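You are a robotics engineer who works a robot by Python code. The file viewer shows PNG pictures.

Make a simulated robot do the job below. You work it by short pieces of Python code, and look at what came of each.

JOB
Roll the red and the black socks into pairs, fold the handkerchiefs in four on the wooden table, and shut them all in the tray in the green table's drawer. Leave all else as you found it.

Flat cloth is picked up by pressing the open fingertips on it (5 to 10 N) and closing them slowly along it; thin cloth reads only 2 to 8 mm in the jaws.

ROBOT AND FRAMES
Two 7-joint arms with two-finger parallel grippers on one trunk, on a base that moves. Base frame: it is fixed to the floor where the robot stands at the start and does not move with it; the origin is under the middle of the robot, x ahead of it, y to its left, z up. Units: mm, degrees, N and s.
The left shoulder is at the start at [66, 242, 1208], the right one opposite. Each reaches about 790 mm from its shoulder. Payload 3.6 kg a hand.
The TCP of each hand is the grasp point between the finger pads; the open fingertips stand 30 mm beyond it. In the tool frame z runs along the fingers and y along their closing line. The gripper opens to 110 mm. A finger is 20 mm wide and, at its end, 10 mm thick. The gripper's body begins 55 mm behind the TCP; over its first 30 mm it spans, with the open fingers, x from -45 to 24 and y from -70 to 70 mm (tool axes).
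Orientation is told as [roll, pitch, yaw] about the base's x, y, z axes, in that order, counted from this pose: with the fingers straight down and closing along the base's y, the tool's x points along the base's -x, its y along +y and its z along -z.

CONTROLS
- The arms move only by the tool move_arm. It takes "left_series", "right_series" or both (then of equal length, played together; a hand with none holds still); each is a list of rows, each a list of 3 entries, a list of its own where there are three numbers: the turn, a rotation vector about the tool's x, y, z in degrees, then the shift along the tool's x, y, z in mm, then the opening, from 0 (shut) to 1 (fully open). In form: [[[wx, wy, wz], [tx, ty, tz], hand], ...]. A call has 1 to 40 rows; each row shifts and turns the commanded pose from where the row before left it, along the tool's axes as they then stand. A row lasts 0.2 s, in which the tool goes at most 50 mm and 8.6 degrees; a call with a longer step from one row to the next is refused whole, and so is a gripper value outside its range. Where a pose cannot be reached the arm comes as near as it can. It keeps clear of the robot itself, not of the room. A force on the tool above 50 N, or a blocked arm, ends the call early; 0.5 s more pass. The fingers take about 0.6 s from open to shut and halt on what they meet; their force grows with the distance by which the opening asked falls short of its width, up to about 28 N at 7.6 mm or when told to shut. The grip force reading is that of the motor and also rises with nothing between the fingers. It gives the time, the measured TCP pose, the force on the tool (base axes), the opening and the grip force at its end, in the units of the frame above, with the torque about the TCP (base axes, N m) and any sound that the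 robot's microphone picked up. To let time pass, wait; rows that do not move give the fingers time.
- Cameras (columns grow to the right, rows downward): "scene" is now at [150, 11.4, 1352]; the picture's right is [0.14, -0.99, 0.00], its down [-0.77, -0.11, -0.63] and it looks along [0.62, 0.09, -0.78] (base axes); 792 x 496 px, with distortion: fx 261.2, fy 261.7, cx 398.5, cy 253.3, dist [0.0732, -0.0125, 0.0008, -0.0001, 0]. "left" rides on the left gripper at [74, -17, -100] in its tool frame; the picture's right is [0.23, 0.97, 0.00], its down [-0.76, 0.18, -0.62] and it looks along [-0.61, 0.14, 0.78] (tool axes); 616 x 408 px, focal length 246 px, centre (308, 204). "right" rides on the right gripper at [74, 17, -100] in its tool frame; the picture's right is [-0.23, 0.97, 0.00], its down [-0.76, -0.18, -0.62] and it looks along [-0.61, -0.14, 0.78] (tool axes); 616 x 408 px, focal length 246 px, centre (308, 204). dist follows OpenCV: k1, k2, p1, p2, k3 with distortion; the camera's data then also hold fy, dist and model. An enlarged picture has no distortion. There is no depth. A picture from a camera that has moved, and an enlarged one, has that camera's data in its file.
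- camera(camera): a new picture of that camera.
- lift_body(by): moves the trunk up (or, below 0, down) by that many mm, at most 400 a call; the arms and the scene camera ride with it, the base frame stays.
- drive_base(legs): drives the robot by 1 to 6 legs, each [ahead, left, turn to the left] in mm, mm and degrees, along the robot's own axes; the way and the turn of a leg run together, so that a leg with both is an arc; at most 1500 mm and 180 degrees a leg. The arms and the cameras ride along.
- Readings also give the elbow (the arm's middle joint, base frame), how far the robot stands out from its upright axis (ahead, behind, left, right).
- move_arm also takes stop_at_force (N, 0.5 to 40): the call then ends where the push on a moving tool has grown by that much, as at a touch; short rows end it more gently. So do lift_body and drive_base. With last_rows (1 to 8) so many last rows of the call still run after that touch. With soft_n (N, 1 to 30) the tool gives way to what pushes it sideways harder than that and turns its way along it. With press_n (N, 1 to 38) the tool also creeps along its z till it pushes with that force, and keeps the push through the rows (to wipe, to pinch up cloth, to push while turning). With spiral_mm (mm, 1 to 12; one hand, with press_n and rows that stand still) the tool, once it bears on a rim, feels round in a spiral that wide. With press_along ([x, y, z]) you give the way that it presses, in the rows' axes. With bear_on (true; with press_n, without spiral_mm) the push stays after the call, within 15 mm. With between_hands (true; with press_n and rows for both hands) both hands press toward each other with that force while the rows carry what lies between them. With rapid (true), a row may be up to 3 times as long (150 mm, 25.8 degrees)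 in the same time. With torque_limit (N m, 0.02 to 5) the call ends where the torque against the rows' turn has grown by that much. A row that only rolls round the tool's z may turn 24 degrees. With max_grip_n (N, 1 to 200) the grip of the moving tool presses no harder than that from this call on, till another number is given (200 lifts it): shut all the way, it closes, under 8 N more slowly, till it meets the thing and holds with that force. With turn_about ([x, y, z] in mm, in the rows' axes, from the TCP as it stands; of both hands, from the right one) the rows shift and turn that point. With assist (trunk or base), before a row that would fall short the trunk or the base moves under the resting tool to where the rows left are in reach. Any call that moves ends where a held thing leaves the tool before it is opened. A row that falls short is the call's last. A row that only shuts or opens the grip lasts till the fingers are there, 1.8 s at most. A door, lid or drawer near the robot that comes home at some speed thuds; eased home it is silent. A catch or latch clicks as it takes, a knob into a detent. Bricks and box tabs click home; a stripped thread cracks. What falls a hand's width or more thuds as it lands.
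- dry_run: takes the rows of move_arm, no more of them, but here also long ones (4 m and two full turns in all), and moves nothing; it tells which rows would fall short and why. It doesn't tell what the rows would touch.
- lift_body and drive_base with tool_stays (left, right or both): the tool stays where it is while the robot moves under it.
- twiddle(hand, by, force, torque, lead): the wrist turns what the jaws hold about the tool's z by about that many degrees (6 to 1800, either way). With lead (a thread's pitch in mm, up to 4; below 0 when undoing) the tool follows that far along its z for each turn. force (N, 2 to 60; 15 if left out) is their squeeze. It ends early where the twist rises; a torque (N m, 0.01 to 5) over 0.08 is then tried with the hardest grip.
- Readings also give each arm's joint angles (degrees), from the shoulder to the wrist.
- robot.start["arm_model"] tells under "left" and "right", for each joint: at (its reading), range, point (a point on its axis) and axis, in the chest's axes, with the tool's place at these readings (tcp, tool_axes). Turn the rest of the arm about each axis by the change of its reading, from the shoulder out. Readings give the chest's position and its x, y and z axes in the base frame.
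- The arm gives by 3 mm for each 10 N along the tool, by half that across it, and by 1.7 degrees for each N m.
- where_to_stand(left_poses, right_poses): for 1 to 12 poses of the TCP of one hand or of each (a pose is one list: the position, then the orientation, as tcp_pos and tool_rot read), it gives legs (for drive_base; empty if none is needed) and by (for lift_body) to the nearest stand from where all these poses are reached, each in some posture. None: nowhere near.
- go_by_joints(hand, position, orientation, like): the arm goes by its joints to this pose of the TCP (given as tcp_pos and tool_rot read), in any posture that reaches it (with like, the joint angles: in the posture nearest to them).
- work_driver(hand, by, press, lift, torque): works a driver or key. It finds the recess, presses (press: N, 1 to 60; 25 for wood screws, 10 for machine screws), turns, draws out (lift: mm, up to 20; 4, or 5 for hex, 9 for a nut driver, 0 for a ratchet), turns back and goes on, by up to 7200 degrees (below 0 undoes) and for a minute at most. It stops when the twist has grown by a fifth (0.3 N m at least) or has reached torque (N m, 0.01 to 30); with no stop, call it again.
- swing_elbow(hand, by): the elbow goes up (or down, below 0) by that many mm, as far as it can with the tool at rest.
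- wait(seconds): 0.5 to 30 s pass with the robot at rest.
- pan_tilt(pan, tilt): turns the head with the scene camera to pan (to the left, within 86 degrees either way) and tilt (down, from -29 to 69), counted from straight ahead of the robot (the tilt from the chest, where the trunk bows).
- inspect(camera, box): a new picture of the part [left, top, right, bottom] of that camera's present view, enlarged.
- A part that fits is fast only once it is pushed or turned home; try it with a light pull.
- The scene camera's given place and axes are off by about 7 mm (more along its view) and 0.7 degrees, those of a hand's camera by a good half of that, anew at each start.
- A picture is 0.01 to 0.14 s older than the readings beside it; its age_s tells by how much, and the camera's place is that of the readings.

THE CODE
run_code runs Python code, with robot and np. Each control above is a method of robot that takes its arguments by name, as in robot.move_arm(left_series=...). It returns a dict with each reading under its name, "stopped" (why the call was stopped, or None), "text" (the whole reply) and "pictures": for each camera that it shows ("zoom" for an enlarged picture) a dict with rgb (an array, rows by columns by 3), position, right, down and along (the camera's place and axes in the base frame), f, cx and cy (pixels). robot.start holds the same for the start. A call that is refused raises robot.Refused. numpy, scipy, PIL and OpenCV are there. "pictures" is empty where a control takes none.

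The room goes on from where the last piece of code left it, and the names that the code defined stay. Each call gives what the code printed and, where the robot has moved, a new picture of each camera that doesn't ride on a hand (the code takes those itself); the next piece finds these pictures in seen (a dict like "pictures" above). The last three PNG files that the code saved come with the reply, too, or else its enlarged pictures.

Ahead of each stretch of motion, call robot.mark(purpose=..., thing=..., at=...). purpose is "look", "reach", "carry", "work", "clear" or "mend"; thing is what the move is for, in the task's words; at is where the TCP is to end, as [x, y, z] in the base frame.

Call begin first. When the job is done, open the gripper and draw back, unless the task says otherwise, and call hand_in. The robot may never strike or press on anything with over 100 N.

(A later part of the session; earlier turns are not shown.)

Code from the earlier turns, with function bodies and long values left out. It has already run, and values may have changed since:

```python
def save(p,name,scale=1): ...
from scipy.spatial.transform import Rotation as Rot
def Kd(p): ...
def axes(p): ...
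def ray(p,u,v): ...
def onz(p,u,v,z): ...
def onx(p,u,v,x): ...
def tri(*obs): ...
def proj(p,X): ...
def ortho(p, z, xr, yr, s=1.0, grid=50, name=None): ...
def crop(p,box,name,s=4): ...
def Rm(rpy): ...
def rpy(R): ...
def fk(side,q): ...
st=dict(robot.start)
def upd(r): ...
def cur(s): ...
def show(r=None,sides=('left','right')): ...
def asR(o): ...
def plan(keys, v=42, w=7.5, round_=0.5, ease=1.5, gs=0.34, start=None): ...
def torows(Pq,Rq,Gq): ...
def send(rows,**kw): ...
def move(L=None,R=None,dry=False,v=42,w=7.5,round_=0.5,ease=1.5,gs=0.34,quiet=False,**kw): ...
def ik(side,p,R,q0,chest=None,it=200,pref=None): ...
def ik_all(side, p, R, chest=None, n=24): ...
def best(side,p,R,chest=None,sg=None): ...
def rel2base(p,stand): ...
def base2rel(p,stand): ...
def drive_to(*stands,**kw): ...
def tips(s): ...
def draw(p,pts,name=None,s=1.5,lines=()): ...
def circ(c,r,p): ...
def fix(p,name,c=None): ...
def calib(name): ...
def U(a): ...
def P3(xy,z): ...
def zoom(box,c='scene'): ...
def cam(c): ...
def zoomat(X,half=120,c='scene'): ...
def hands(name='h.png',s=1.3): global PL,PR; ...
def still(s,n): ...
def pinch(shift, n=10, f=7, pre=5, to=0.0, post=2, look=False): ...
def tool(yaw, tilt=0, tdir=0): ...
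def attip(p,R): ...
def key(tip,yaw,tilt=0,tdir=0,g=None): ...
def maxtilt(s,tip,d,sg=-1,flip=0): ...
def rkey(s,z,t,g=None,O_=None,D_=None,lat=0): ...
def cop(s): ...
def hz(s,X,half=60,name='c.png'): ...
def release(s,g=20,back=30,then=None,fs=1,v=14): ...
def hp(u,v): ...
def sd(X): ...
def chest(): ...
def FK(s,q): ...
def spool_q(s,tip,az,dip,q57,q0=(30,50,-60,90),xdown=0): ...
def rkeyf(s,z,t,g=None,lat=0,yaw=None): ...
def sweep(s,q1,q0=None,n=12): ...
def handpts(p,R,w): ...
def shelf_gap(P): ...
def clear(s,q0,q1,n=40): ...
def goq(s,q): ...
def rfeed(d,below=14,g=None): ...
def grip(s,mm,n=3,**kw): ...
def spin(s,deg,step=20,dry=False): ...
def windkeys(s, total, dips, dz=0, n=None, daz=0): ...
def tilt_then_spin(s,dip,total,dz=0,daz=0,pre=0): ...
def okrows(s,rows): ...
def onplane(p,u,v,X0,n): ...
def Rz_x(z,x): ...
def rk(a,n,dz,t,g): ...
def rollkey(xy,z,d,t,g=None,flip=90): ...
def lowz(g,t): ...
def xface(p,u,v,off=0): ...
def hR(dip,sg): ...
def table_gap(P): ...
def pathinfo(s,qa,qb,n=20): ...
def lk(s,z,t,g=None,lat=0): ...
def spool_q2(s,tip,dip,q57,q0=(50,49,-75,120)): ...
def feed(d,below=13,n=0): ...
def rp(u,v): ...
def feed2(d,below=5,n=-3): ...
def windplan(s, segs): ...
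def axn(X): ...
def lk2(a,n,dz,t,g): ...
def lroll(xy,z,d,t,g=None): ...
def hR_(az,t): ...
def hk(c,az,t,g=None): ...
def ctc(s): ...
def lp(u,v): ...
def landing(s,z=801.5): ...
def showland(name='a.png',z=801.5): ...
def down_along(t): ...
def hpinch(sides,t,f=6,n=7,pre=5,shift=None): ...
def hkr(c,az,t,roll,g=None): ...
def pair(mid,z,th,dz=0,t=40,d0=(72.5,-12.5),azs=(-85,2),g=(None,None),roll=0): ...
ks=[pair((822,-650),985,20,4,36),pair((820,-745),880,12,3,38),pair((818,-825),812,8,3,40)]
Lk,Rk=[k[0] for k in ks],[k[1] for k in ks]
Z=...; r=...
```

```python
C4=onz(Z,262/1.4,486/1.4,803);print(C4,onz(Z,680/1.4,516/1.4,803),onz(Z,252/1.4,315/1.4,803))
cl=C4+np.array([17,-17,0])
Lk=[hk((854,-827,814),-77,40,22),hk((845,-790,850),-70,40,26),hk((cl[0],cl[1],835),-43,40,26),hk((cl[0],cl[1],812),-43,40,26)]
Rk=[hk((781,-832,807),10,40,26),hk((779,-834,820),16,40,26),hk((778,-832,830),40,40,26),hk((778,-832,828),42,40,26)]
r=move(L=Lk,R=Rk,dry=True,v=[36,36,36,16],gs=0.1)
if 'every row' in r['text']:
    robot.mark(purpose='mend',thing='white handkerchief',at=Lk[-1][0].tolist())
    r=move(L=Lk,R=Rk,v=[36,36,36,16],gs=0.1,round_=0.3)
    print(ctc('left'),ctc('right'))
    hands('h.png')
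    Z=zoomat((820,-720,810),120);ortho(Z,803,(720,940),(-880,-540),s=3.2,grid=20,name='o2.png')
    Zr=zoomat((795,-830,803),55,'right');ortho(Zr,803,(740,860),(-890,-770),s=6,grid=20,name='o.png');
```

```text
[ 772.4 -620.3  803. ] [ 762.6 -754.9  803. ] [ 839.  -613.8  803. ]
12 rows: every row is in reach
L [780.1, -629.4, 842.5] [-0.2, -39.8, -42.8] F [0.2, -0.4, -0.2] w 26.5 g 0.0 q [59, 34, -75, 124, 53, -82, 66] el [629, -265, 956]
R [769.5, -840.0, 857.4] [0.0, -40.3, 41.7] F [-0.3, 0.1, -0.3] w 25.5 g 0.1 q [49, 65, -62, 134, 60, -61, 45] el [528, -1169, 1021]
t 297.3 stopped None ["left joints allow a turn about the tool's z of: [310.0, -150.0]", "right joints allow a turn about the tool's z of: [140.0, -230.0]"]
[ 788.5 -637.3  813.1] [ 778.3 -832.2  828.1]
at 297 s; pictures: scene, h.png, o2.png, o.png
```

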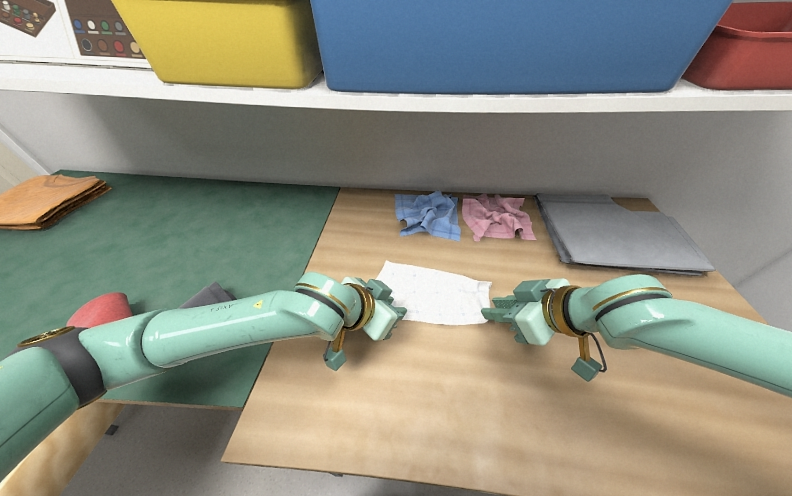

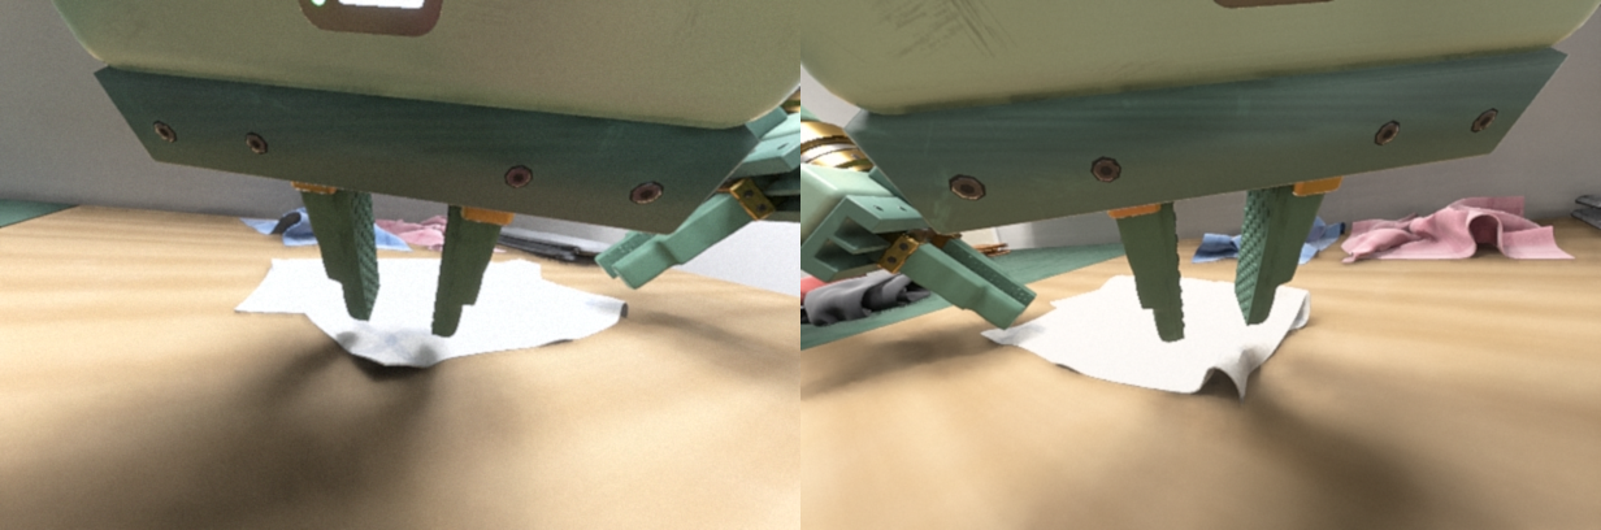

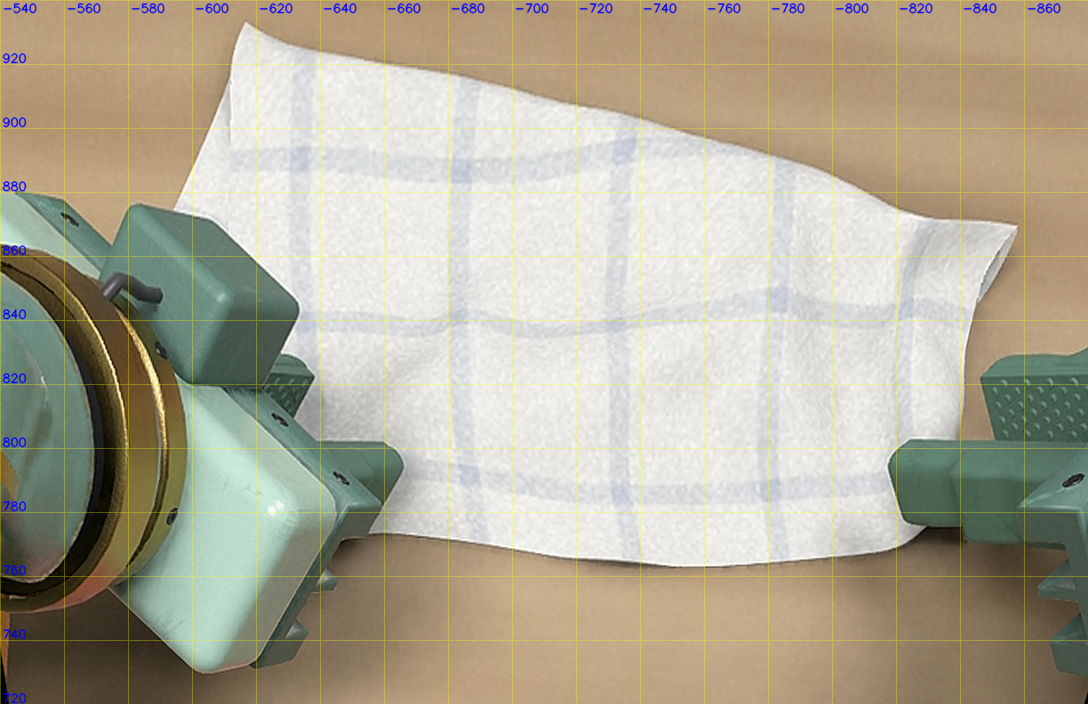

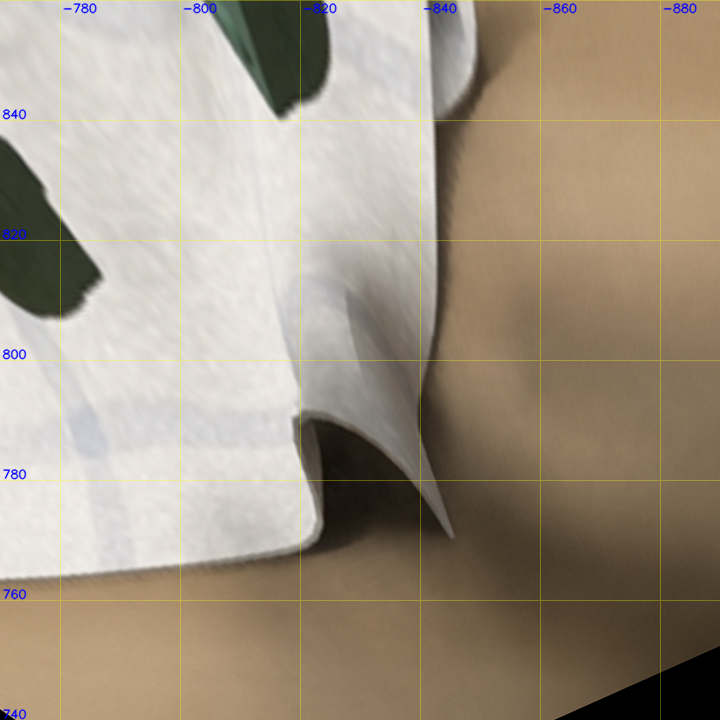

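```python
robot.mark(purpose='mend',thing='white handkerchief',at=hk((785,-826,803),38,40)[0].tolist())
r=move(L=[hk((789,-637,810),-43,40,26),hk((789,-637,807),-43,40,26)],R=[hk((785,-826,818),38,40,26),hk((785,-826,806),38,40,26)],v=14)
r=hpinch(('left','right'),40,f=6,n=6,pre=4)
print(ctc('left'),ctc('right'))
hands('h.png')
```

```text
L [781.2, -628.5, 835.5] [0.2, -40.1, -43.1] F [-0.2, -0.3, -0.2] w 26.5 g 0.0 q [58, 34, -75, 123, 51, -80, 65] el [626, -265, 953]
R [775.6, -832.6, 835.8] [0.0, -39.6, 38.6] F [-0.1, -0.1, -0.1] w 25.5 g 0.0 q [47, 61, -63, 131, 55, -64, 50] el [535, -1157, 1002]
t 298.6 stopped None ["left joints allow a turn about the tool's z of: [310.0, -150.0]", "right joints allow a turn about the tool's z of: [160.0, -270.0]"]
L [780.4, -628.8, 831.3] [0.1, -40.2, -43.0] F [0.1, 1.0, 8.4] w 26.2 g 0.0 q [57, 34, -76, 123, 50, -80, 64] el [624, -265, 951]
R [775.6, -832.2, 831.2] [-0.3, -40.0, 38.3] F [-0.2, -0.7, 6.5] w 25.5 g 0.7 q [46, 60, -63, 131, 53, -63, 50] el [533, -1156, 999]
t 300.2 stopped None ["left joints allow a turn about the tool's z of: [300.0, -150.0]", "right joints allow a turn about the tool's z of: [160.0, -270.0]"]
L [780.1, -629.0, 831.3] [0.0, -40.5, -43.0] F [0.0, -0.6, 5.2] w 2.0 g 5.3 q [57, 34, -75, 123, 50, -79, 64] el [623, -265, 950]
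R [774.5, -831.6, 833.7] [0.3, -40.4, 37.9] F [0.2, 2.0, 5.9] w 1.8 g 28.2 q [46, 61, -63, 131, 53, -63, 51] el [532, -1157, 1000]
t 306.9 stopped None ["left joints allow a turn about the tool's z of: [300.0, -150.0]", "right joints allow a turn about the tool's z of: [160.0, -270.0]"]
[ 788.8 -637.1  802. ] [ 783.7 -824.2  804.4]
at 307 s; pictures: scene, h.png
```

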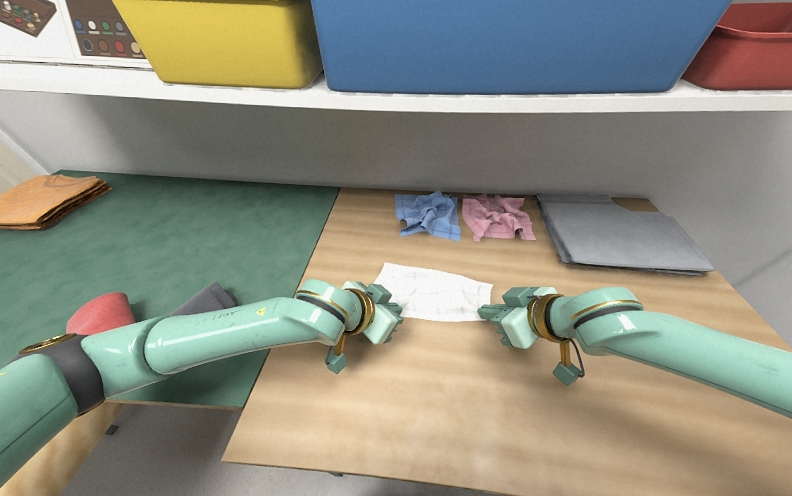

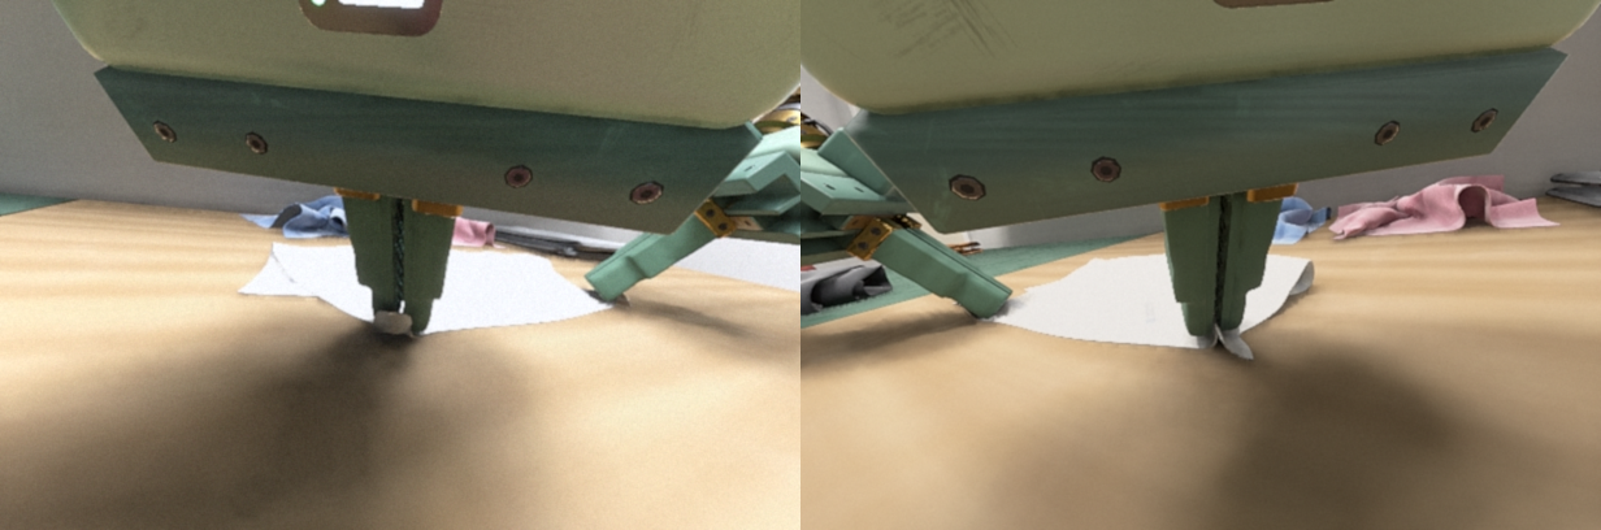

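```python
r=send({'left':[[[0,0,0],[0,0,0],8/110]]});show(r,('left',))
r=send({'left':[[[0,0,0],[0,0,0],0]]});show(r,('left',))
Zl=hz('left',ctc('left'),30,'l.png')
```

```text
L [781.2, -628.8, 831.5] [-0.1, -39.9, -43.0] F [-0.3, -0.7, 1.4] w 8.0 g 0.1 q [57, 34, -75, 122, 51, -80, 64] el [625, -265, 951]
t 308.7 stopped None ["left joints allow a turn about the tool's z of: [300.0, -150.0]"]
L [781.2, -628.8, 831.5] [-0.1, -40.0, -43.0] F [-0.2, -0.8, 0.9] w 1.8 g 16.1 q [57, 34, -75, 122, 51, -80, 64] el [625, -265, 951]
t 309.2 stopped None ["left joints allow a turn about the tool's z of: [300.0, -150.0]"]
at 309 s; pictures: scene, l.png
```

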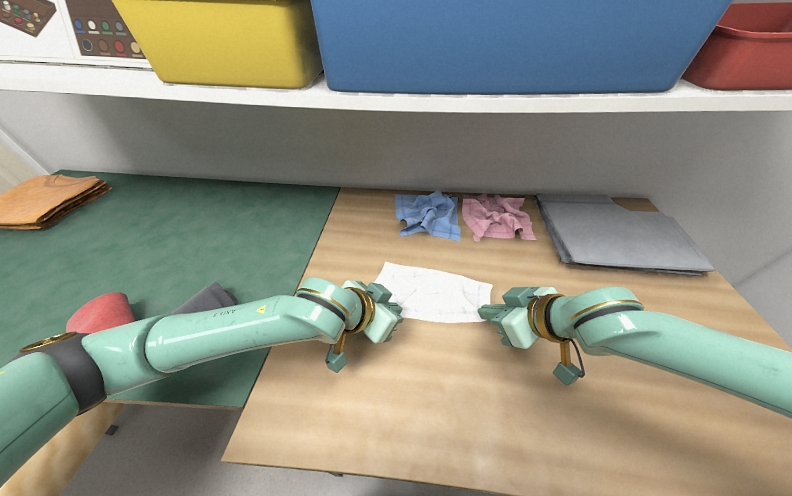

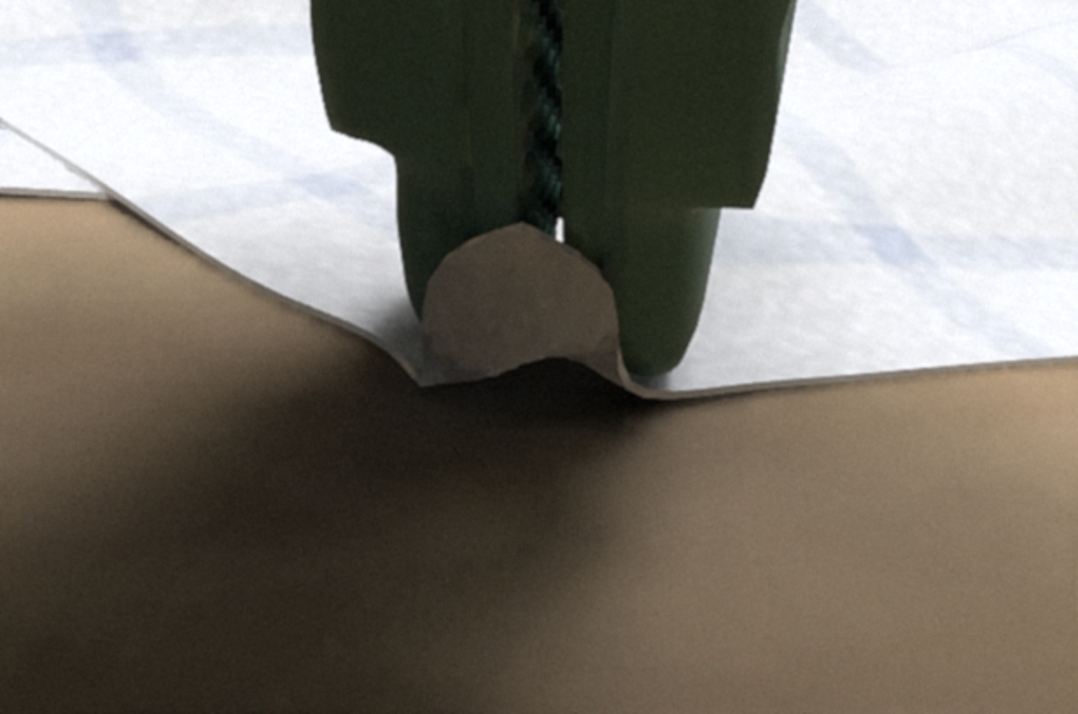

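```python
Lk=[hk((789,-634,830),-43,40),hk((780,-570,945),-46,33),hk((748,-472,1048),-50,27)]
Rk=[hk((785,-821,830),38,40),hk((778,-758,945),44,33),hk((748,-661,1048),50,27)]
r=move(L=Lk,R=Rk,dry=True,v=30)
if 'every row' in r['text']:
    robot.mark(purpose='mend',thing='white handkerchief',at=Lk[-1][0].tolist())
    r=move(L=Lk,R=Rk,v=30)
    print(ctc('left'),ctc('right'))
    hands('h.png')
    Z=zoomat((750,-565,930),130);save(Z,'z.png',1.4)
```

```text
12 rows: every row is in reach
L [744.9, -469.4, 1076.6] [0.2, -27.2, -49.8] F [-0.1, -0.9, -0.5] w 1.8 g 15.9 q [96, 61, -59, 134, 129, -104, 56] el [593, -153, 1136]
R [745.9, -663.5, 1075.5] [0.1, -26.7, 49.9] F [0.1, 1.0, -0.2] w 1.8 g 27.4 q [103, 24, -69, 123, 118, -108, 83] el [715, -1003, 1156]
t 312.1 stopped None ["left joints allow a turn about the tool's z of: [270.0, -120.0]", "right joints allow a turn about the tool's z of: [100.0, -280.0]"]
[ 748.1 -473.  1045.3] [ 748.8 -660.  1044.2]
at 313 s; pictures: scene, h.png, z.png
```

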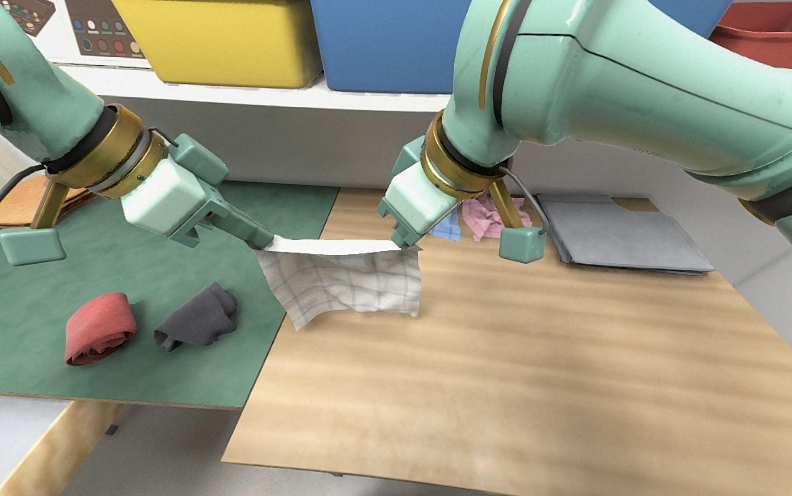

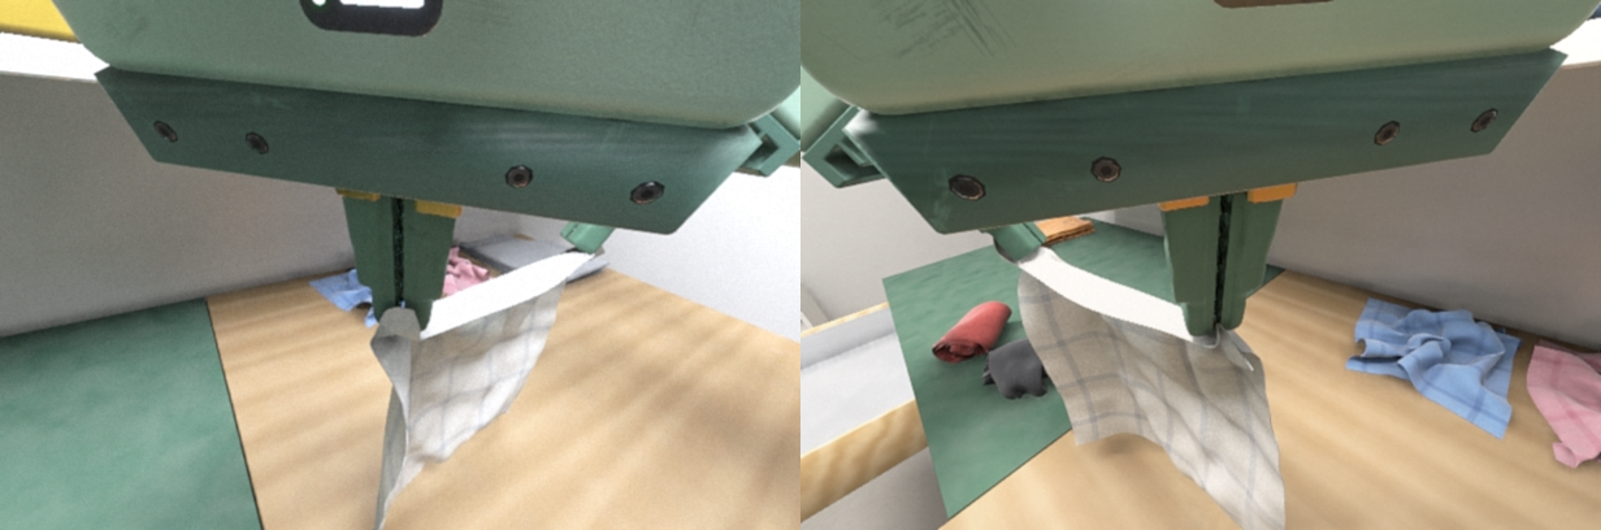

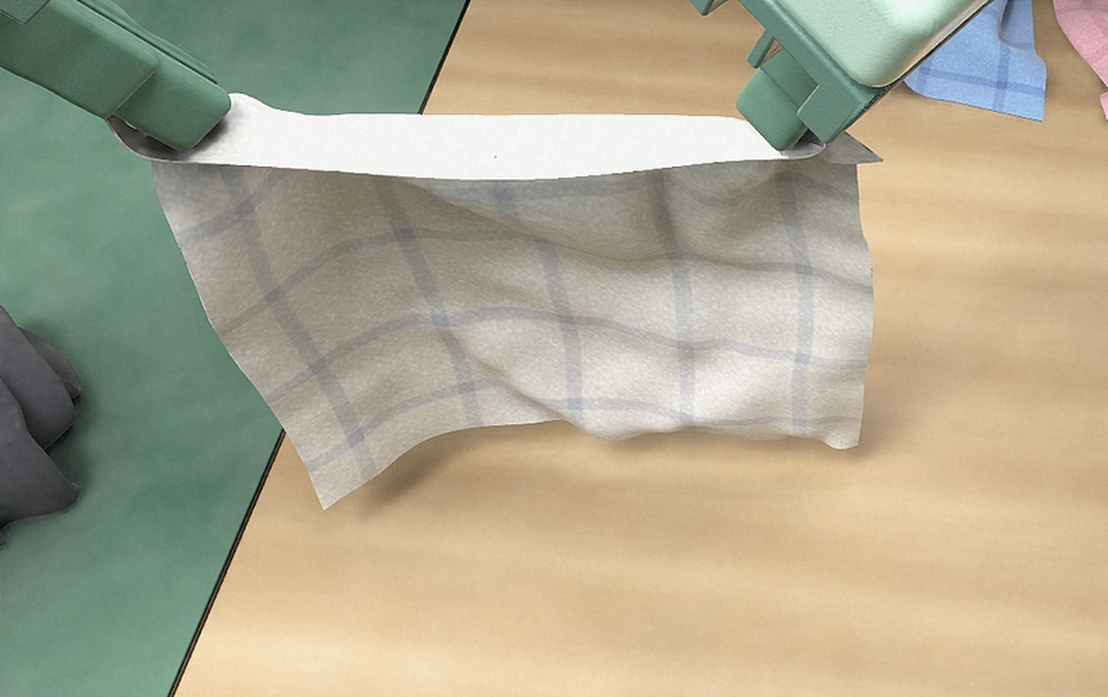

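```python
Zl=hz('left',(770,-640,850),90,'l.png')
Zr=hz('right',(770,-600,860),100,'r.png')
print(tri((Z,324/1.4,509/1.4),rp(1077,445)))
```

```text
(array([ 744.6, -451.5,  812.5]), [1.5, 1.5])
at 314 s; pictures: l.png, r.png
```

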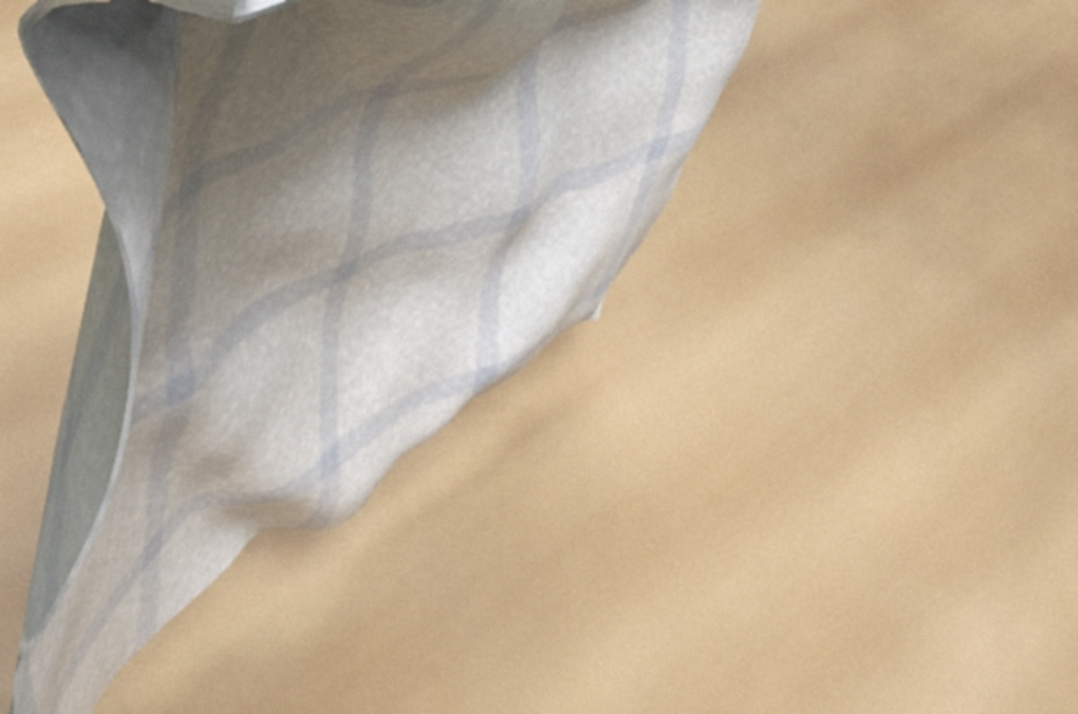

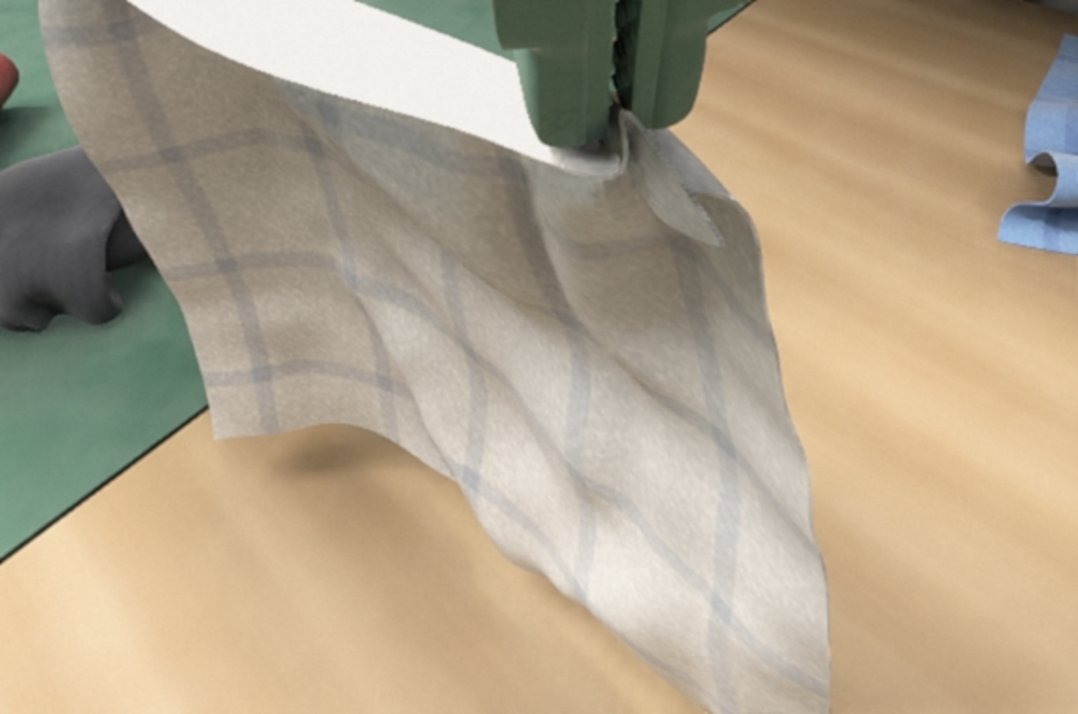

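```python
Lk=[hk((742,-472,1022),-50,27),hk((805,-471,990),-47,32),hk((860,-471,950),-45,37),hk((888,-471,905),-44,40)]
Rk=[hk((742,-661,1018),50,27),hk((805,-660,986),46,32),hk((860,-660,947),42,37),hk((888,-660,903),40,40)]
r=move(L=Lk,R=Rk,dry=True,v=22)
if 'every row' in r['text']:
    robot.mark(purpose='work',thing='white handkerchief',at=Lk[-1][0].tolist())
    r=move(L=Lk,R=Rk,v=22)
    print(ctc('left'),ctc('right'))
    hands('h.png')
    Z=zoomat((830,-564,820),120);ortho(Z,802,(740,940),(-730,-400),s=3.2,grid=20,name='o2.png')
```

```text
12 rows: every row is in reach
L [878.7, -462.9, 933.7] [-0.3, -39.8, -44.1] F [0.0, -0.5, -0.1] w 1.8 g 16.3 q [66, 55, -56, 114, 88, -72, 28] el [592, -173, 1035]
R [879.0, -667.9, 933.1] [-0.1, -39.7, 40.2] F [0.0, 0.3, 0.0] w 1.8 g 27.8 q [73, 25, -67, 108, 72, -88, 60] el [685, -1007, 1007]
t 317.1 stopped None ["left joints allow a turn about the tool's z of: [200.0, -140.0]", "right joints allow a turn about the tool's z of: [140.0, -240.0]"]
[ 886.9 -471.   904.3] [ 887.8 -660.5  903.6]
at 317 s; pictures: scene, h.png, o2.png
```

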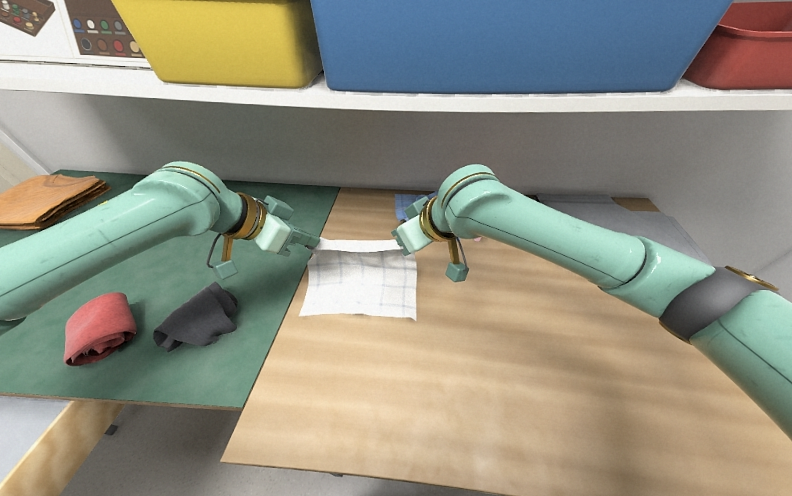

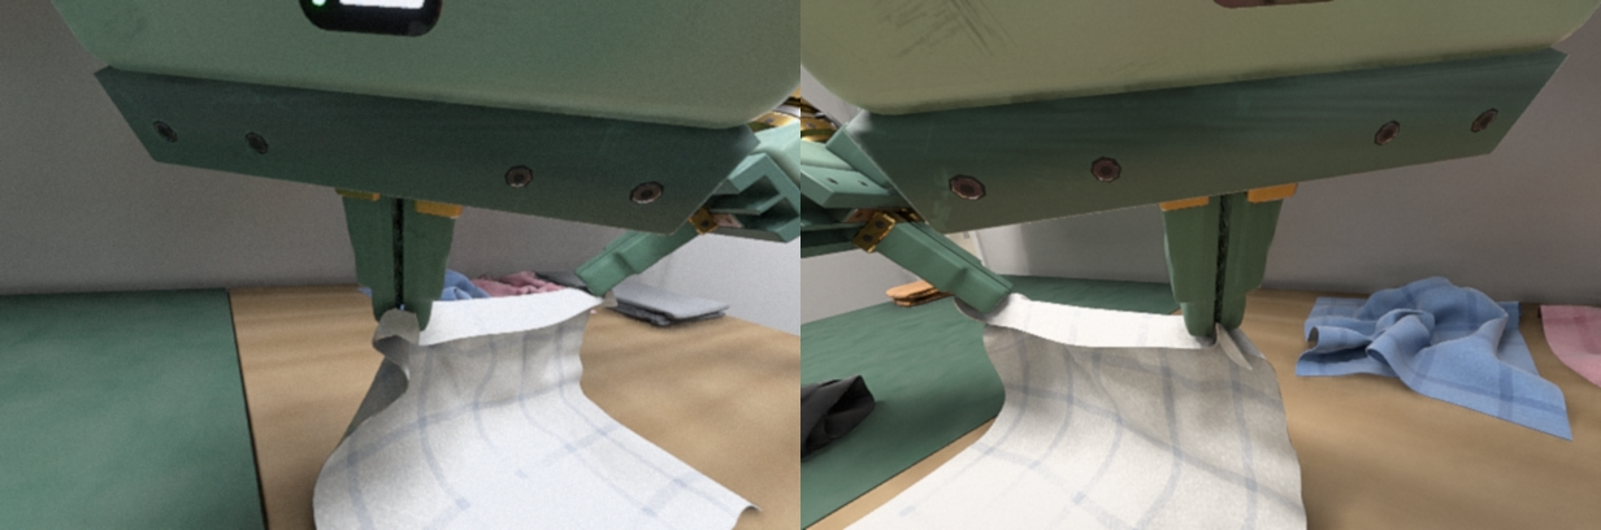

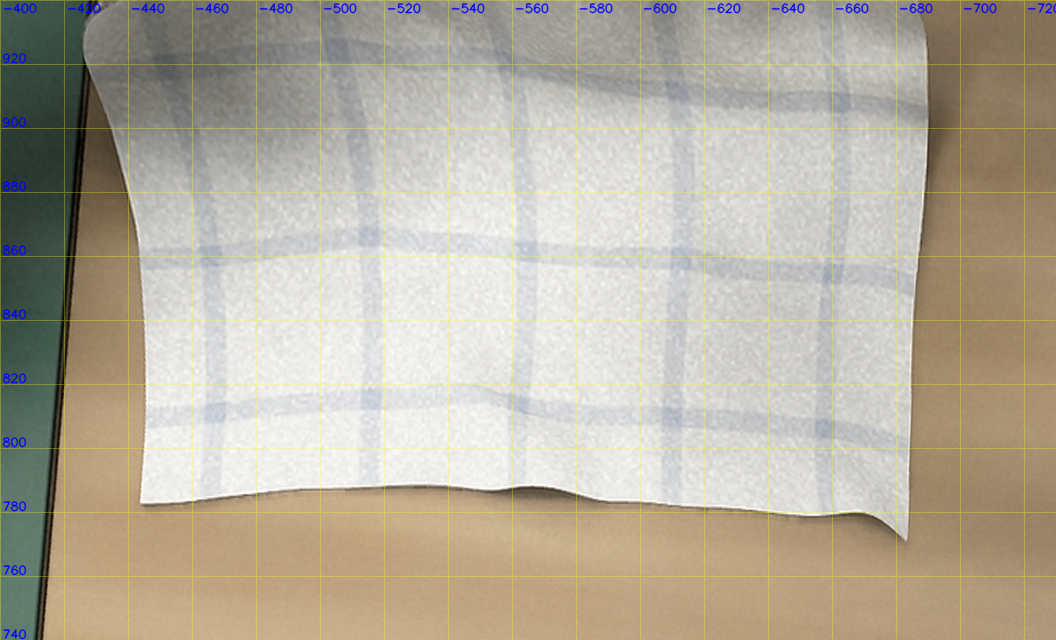

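```python
Lk=[hk((895,-470,880),-44,40),hk((855,-470,848),-45,40),hk((808,-469,826),-45,40),hk((811,-469,808),-45,40)]
Rk=[hk((890,-659,880),38,40),hk((848,-659,848),36,40),hk((801,-658,826),36,40),hk((804,-658,808),36,40)]
r=move(L=Lk,R=Rk,dry=True,v=18)
if 'every row' in r['text']:
    robot.mark(purpose='work',thing='white handkerchief',at=Lk[-1][0].tolist())
    r=move(L=Lk,R=Rk,v=18)
    print(ctc('left'),ctc('right'))
    hands('h.png')
    Z=zoomat((840,-564,810),105);ortho(Z,803,(740,940),(-730,-400),s=3.2,grid=20,name='o2.png')
```

```text
10 rows: every row is in reach
L [802.6, -460.1, 837.5] [0.2, -40.0, -44.9] F [-0.1, -0.6, 0.0] w 1.8 g 16.2 q [47, 62, -58, 124, 67, -57, 30] el [533, -151, 1008]
R [794.9, -665.0, 836.6] [0.2, -40.2, 36.2] F [0.1, 0.5, 0.2] w 1.8 g 27.5 q [57, 28, -74, 120, 50, -88, 73] el [634, -1018, 939]
t 319.5 stopped None ["left joints allow a turn about the tool's z of: [210.0, -150.0]", "right joints allow a turn about the tool's z of: [140.0, -310.0]"]
[ 810.9 -468.2  808.1] [ 804.3 -658.   807.2]
at 320 s; pictures: scene, h.png, o2.png
```

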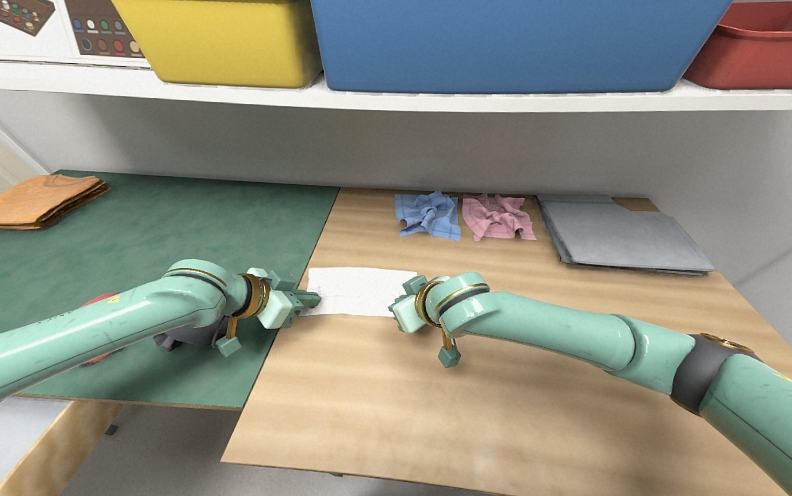

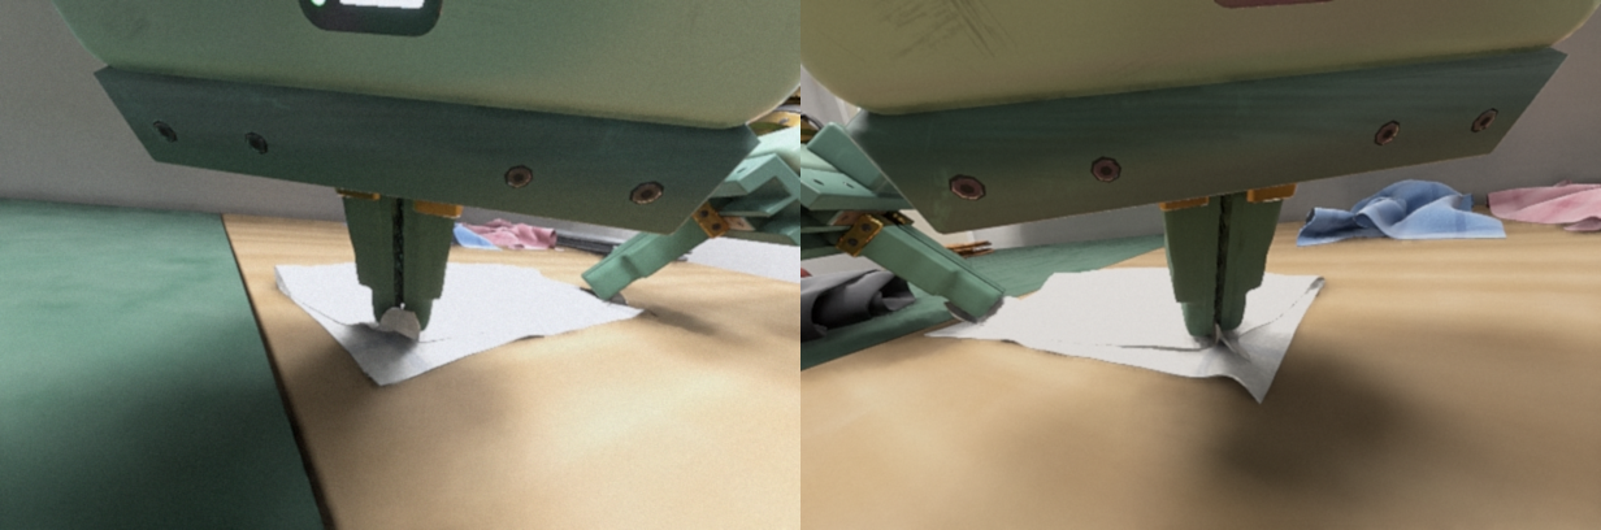

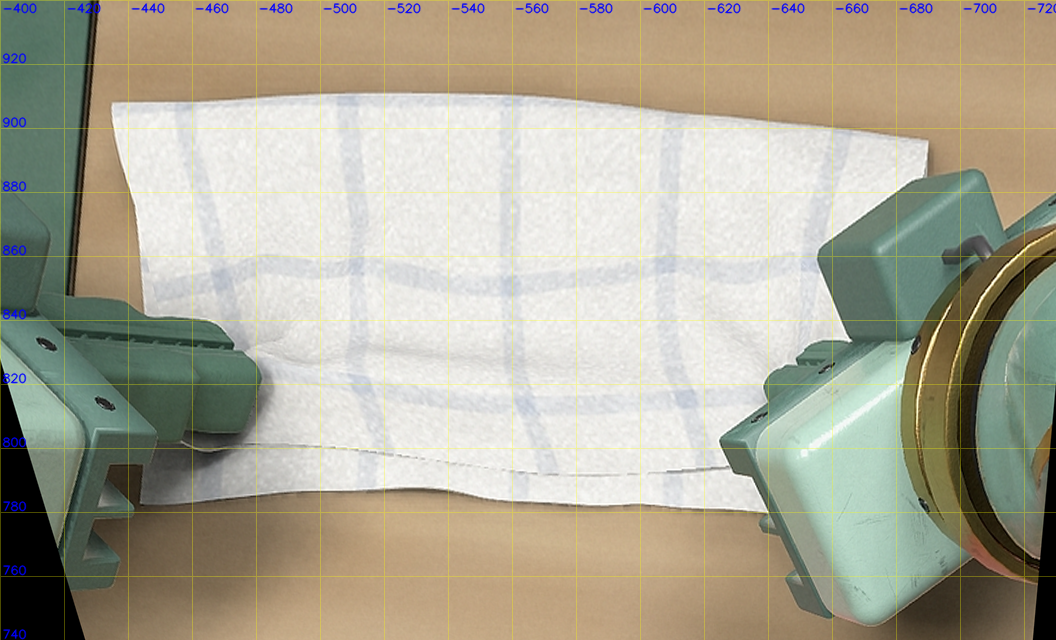

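```python
print([ (j['range']) for j in robot.start['arm_model']['right']['joints']] if 'joints' in robot.start['arm_model']['right'] else robot.start['arm_model']['right'].keys())
def vk(c,yaw,roll=0,g=None,axis=0,t=0):
    R_=Rot.from_rotvec(np.radians(roll)*np.r_[U(axis)[:2],0]).as_matrix()@hR_(yaw,t)
    return (np.array(c,float)-30*R_[:,2],R_,g)
for yawL in (0,-179):
    Lk=[hk((818,-469,840),-45,40,26),vk((897,-563,830),yawL,0,26),vk((897,-563,804),yawL,0,26),vk((848,-480,945),yawL,0,0),vk((848,-585,812),yawL,35,0)]
    Rk=[hk((811,-658,840),36,40,26),hkr((789,-563,830),0,35,0,26),hkr((789,-563,804),0,35,0,26),hkr((740,-480,945),0,35,0,0),hkr((740,-585,812),0,35,35,0)]
    print(Lk[-1][1][:,2],Rk[-1][1][:,2])
    move(L=Lk,R=Rk,dry=True,v=48,w=8.4)
```

```text
dict_keys(['at', 'range', 'point', 'axis', 'slides', 'tcp', 'tool_axes'])
[ 0.   0.6 -0.8] [ 0.6  0.5 -0.7]
18 rows: every row is in reach
[ 0.   0.6 -0.8] [ 0.6  0.5 -0.7]
27 rows: every row is in reach
at 320 s; pictures: scene
```

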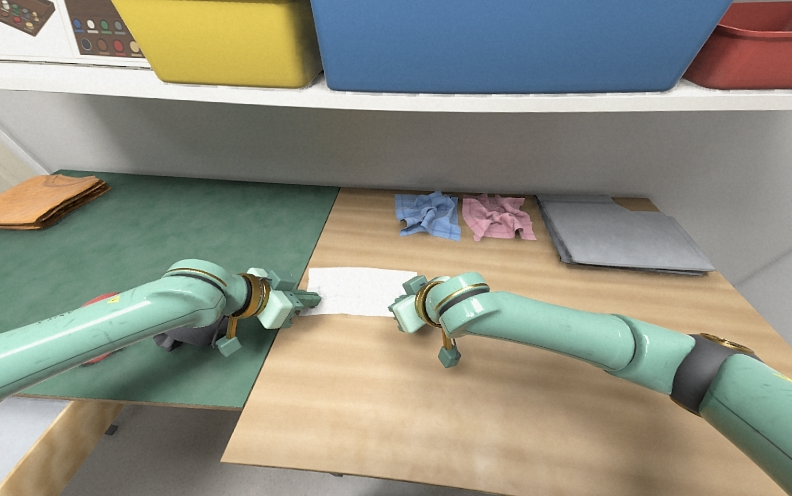

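```python
robot.mark(purpose='clear',thing='white handkerchief',at=hk((817,-469,840),-45,40)[0].tolist())
r=move(L=[hk((817,-468,807),-45,40)],R=[hk((810,-658,807),36,40)],v=8)
r=send({s:[[[0,0,0],[0,0,0],26/110]] for s in('left','right')})
Lk=[hk((817,-468,838),-43,38,26),vk((880,-530,850),-15,0,26,t=12),vk((897,-563,826),0,0,26)]
Rk=[hk((806,-658,838),34,40,26),hkr((785,-605,840),12,37,0,26),hkr((785,-563,820),0,35,0,26)]
robot.mark(purpose='reach',thing='white handkerchief',at=Rk[-1][0].tolist())
r=move(L=Lk,R=Rk,v=30,round_=0.4)
hands('h.png')
Zr=zoomat((795,-563,803),45,'right');ortho(Zr,803,(760,840),(-620,-505),s=7,grid=10,name='o.png')
Zl=zoomat((895,-563,803),60,'left');ortho(Zl,805,(850,940),(-630,-495),s=6,grid=10,name='o2.png');
```

```text
L [809.1, -460.2, 836.3] [0.1, -40.0, -45.3] F [-0.3, -0.5, -0.3] w 1.8 g 16.0 q [48, 61, -59, 122, 68, -57, 28] el [536, -153, 1007]
R [800.7, -664.6, 836.7] [-0.3, -39.9, 36.1] F [0.0, 0.5, 0.0] w 1.8 g 28.4 q [57, 27, -74, 118, 50, -88, 73] el [637, -1015, 941]
t 320.2 stopped None ["left joints allow a turn about the tool's z of: [210.0, -150.0]", "right joints allow a turn about the tool's z of: [140.0, -310.0]"]
L [897.0, -562.5, 855.7] [-0.1, -0.1, 0.3] F [0.0, -0.1, -0.4] w 25.8 g 0.0 q [81, 19, -75, 77, 107, -115, 94] el [710, -341, 1038]
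R [776.1, -562.9, 850.4] [0.1, -35.3, -0.3] F [-0.2, 0.2, -0.1] w 25.8 g 0.2 q [53, -7, -72, 99, 56, -136, 125] el [631, -835, 912]
t 323.6 stopped None ["left joints allow a turn about the tool's z of: [270.0, -80.0]", "right joints allow a turn about the tool's z of: [60.0, -320.0]"]
at 324 s; pictures: scene, h.png, o.png, o2.png
```

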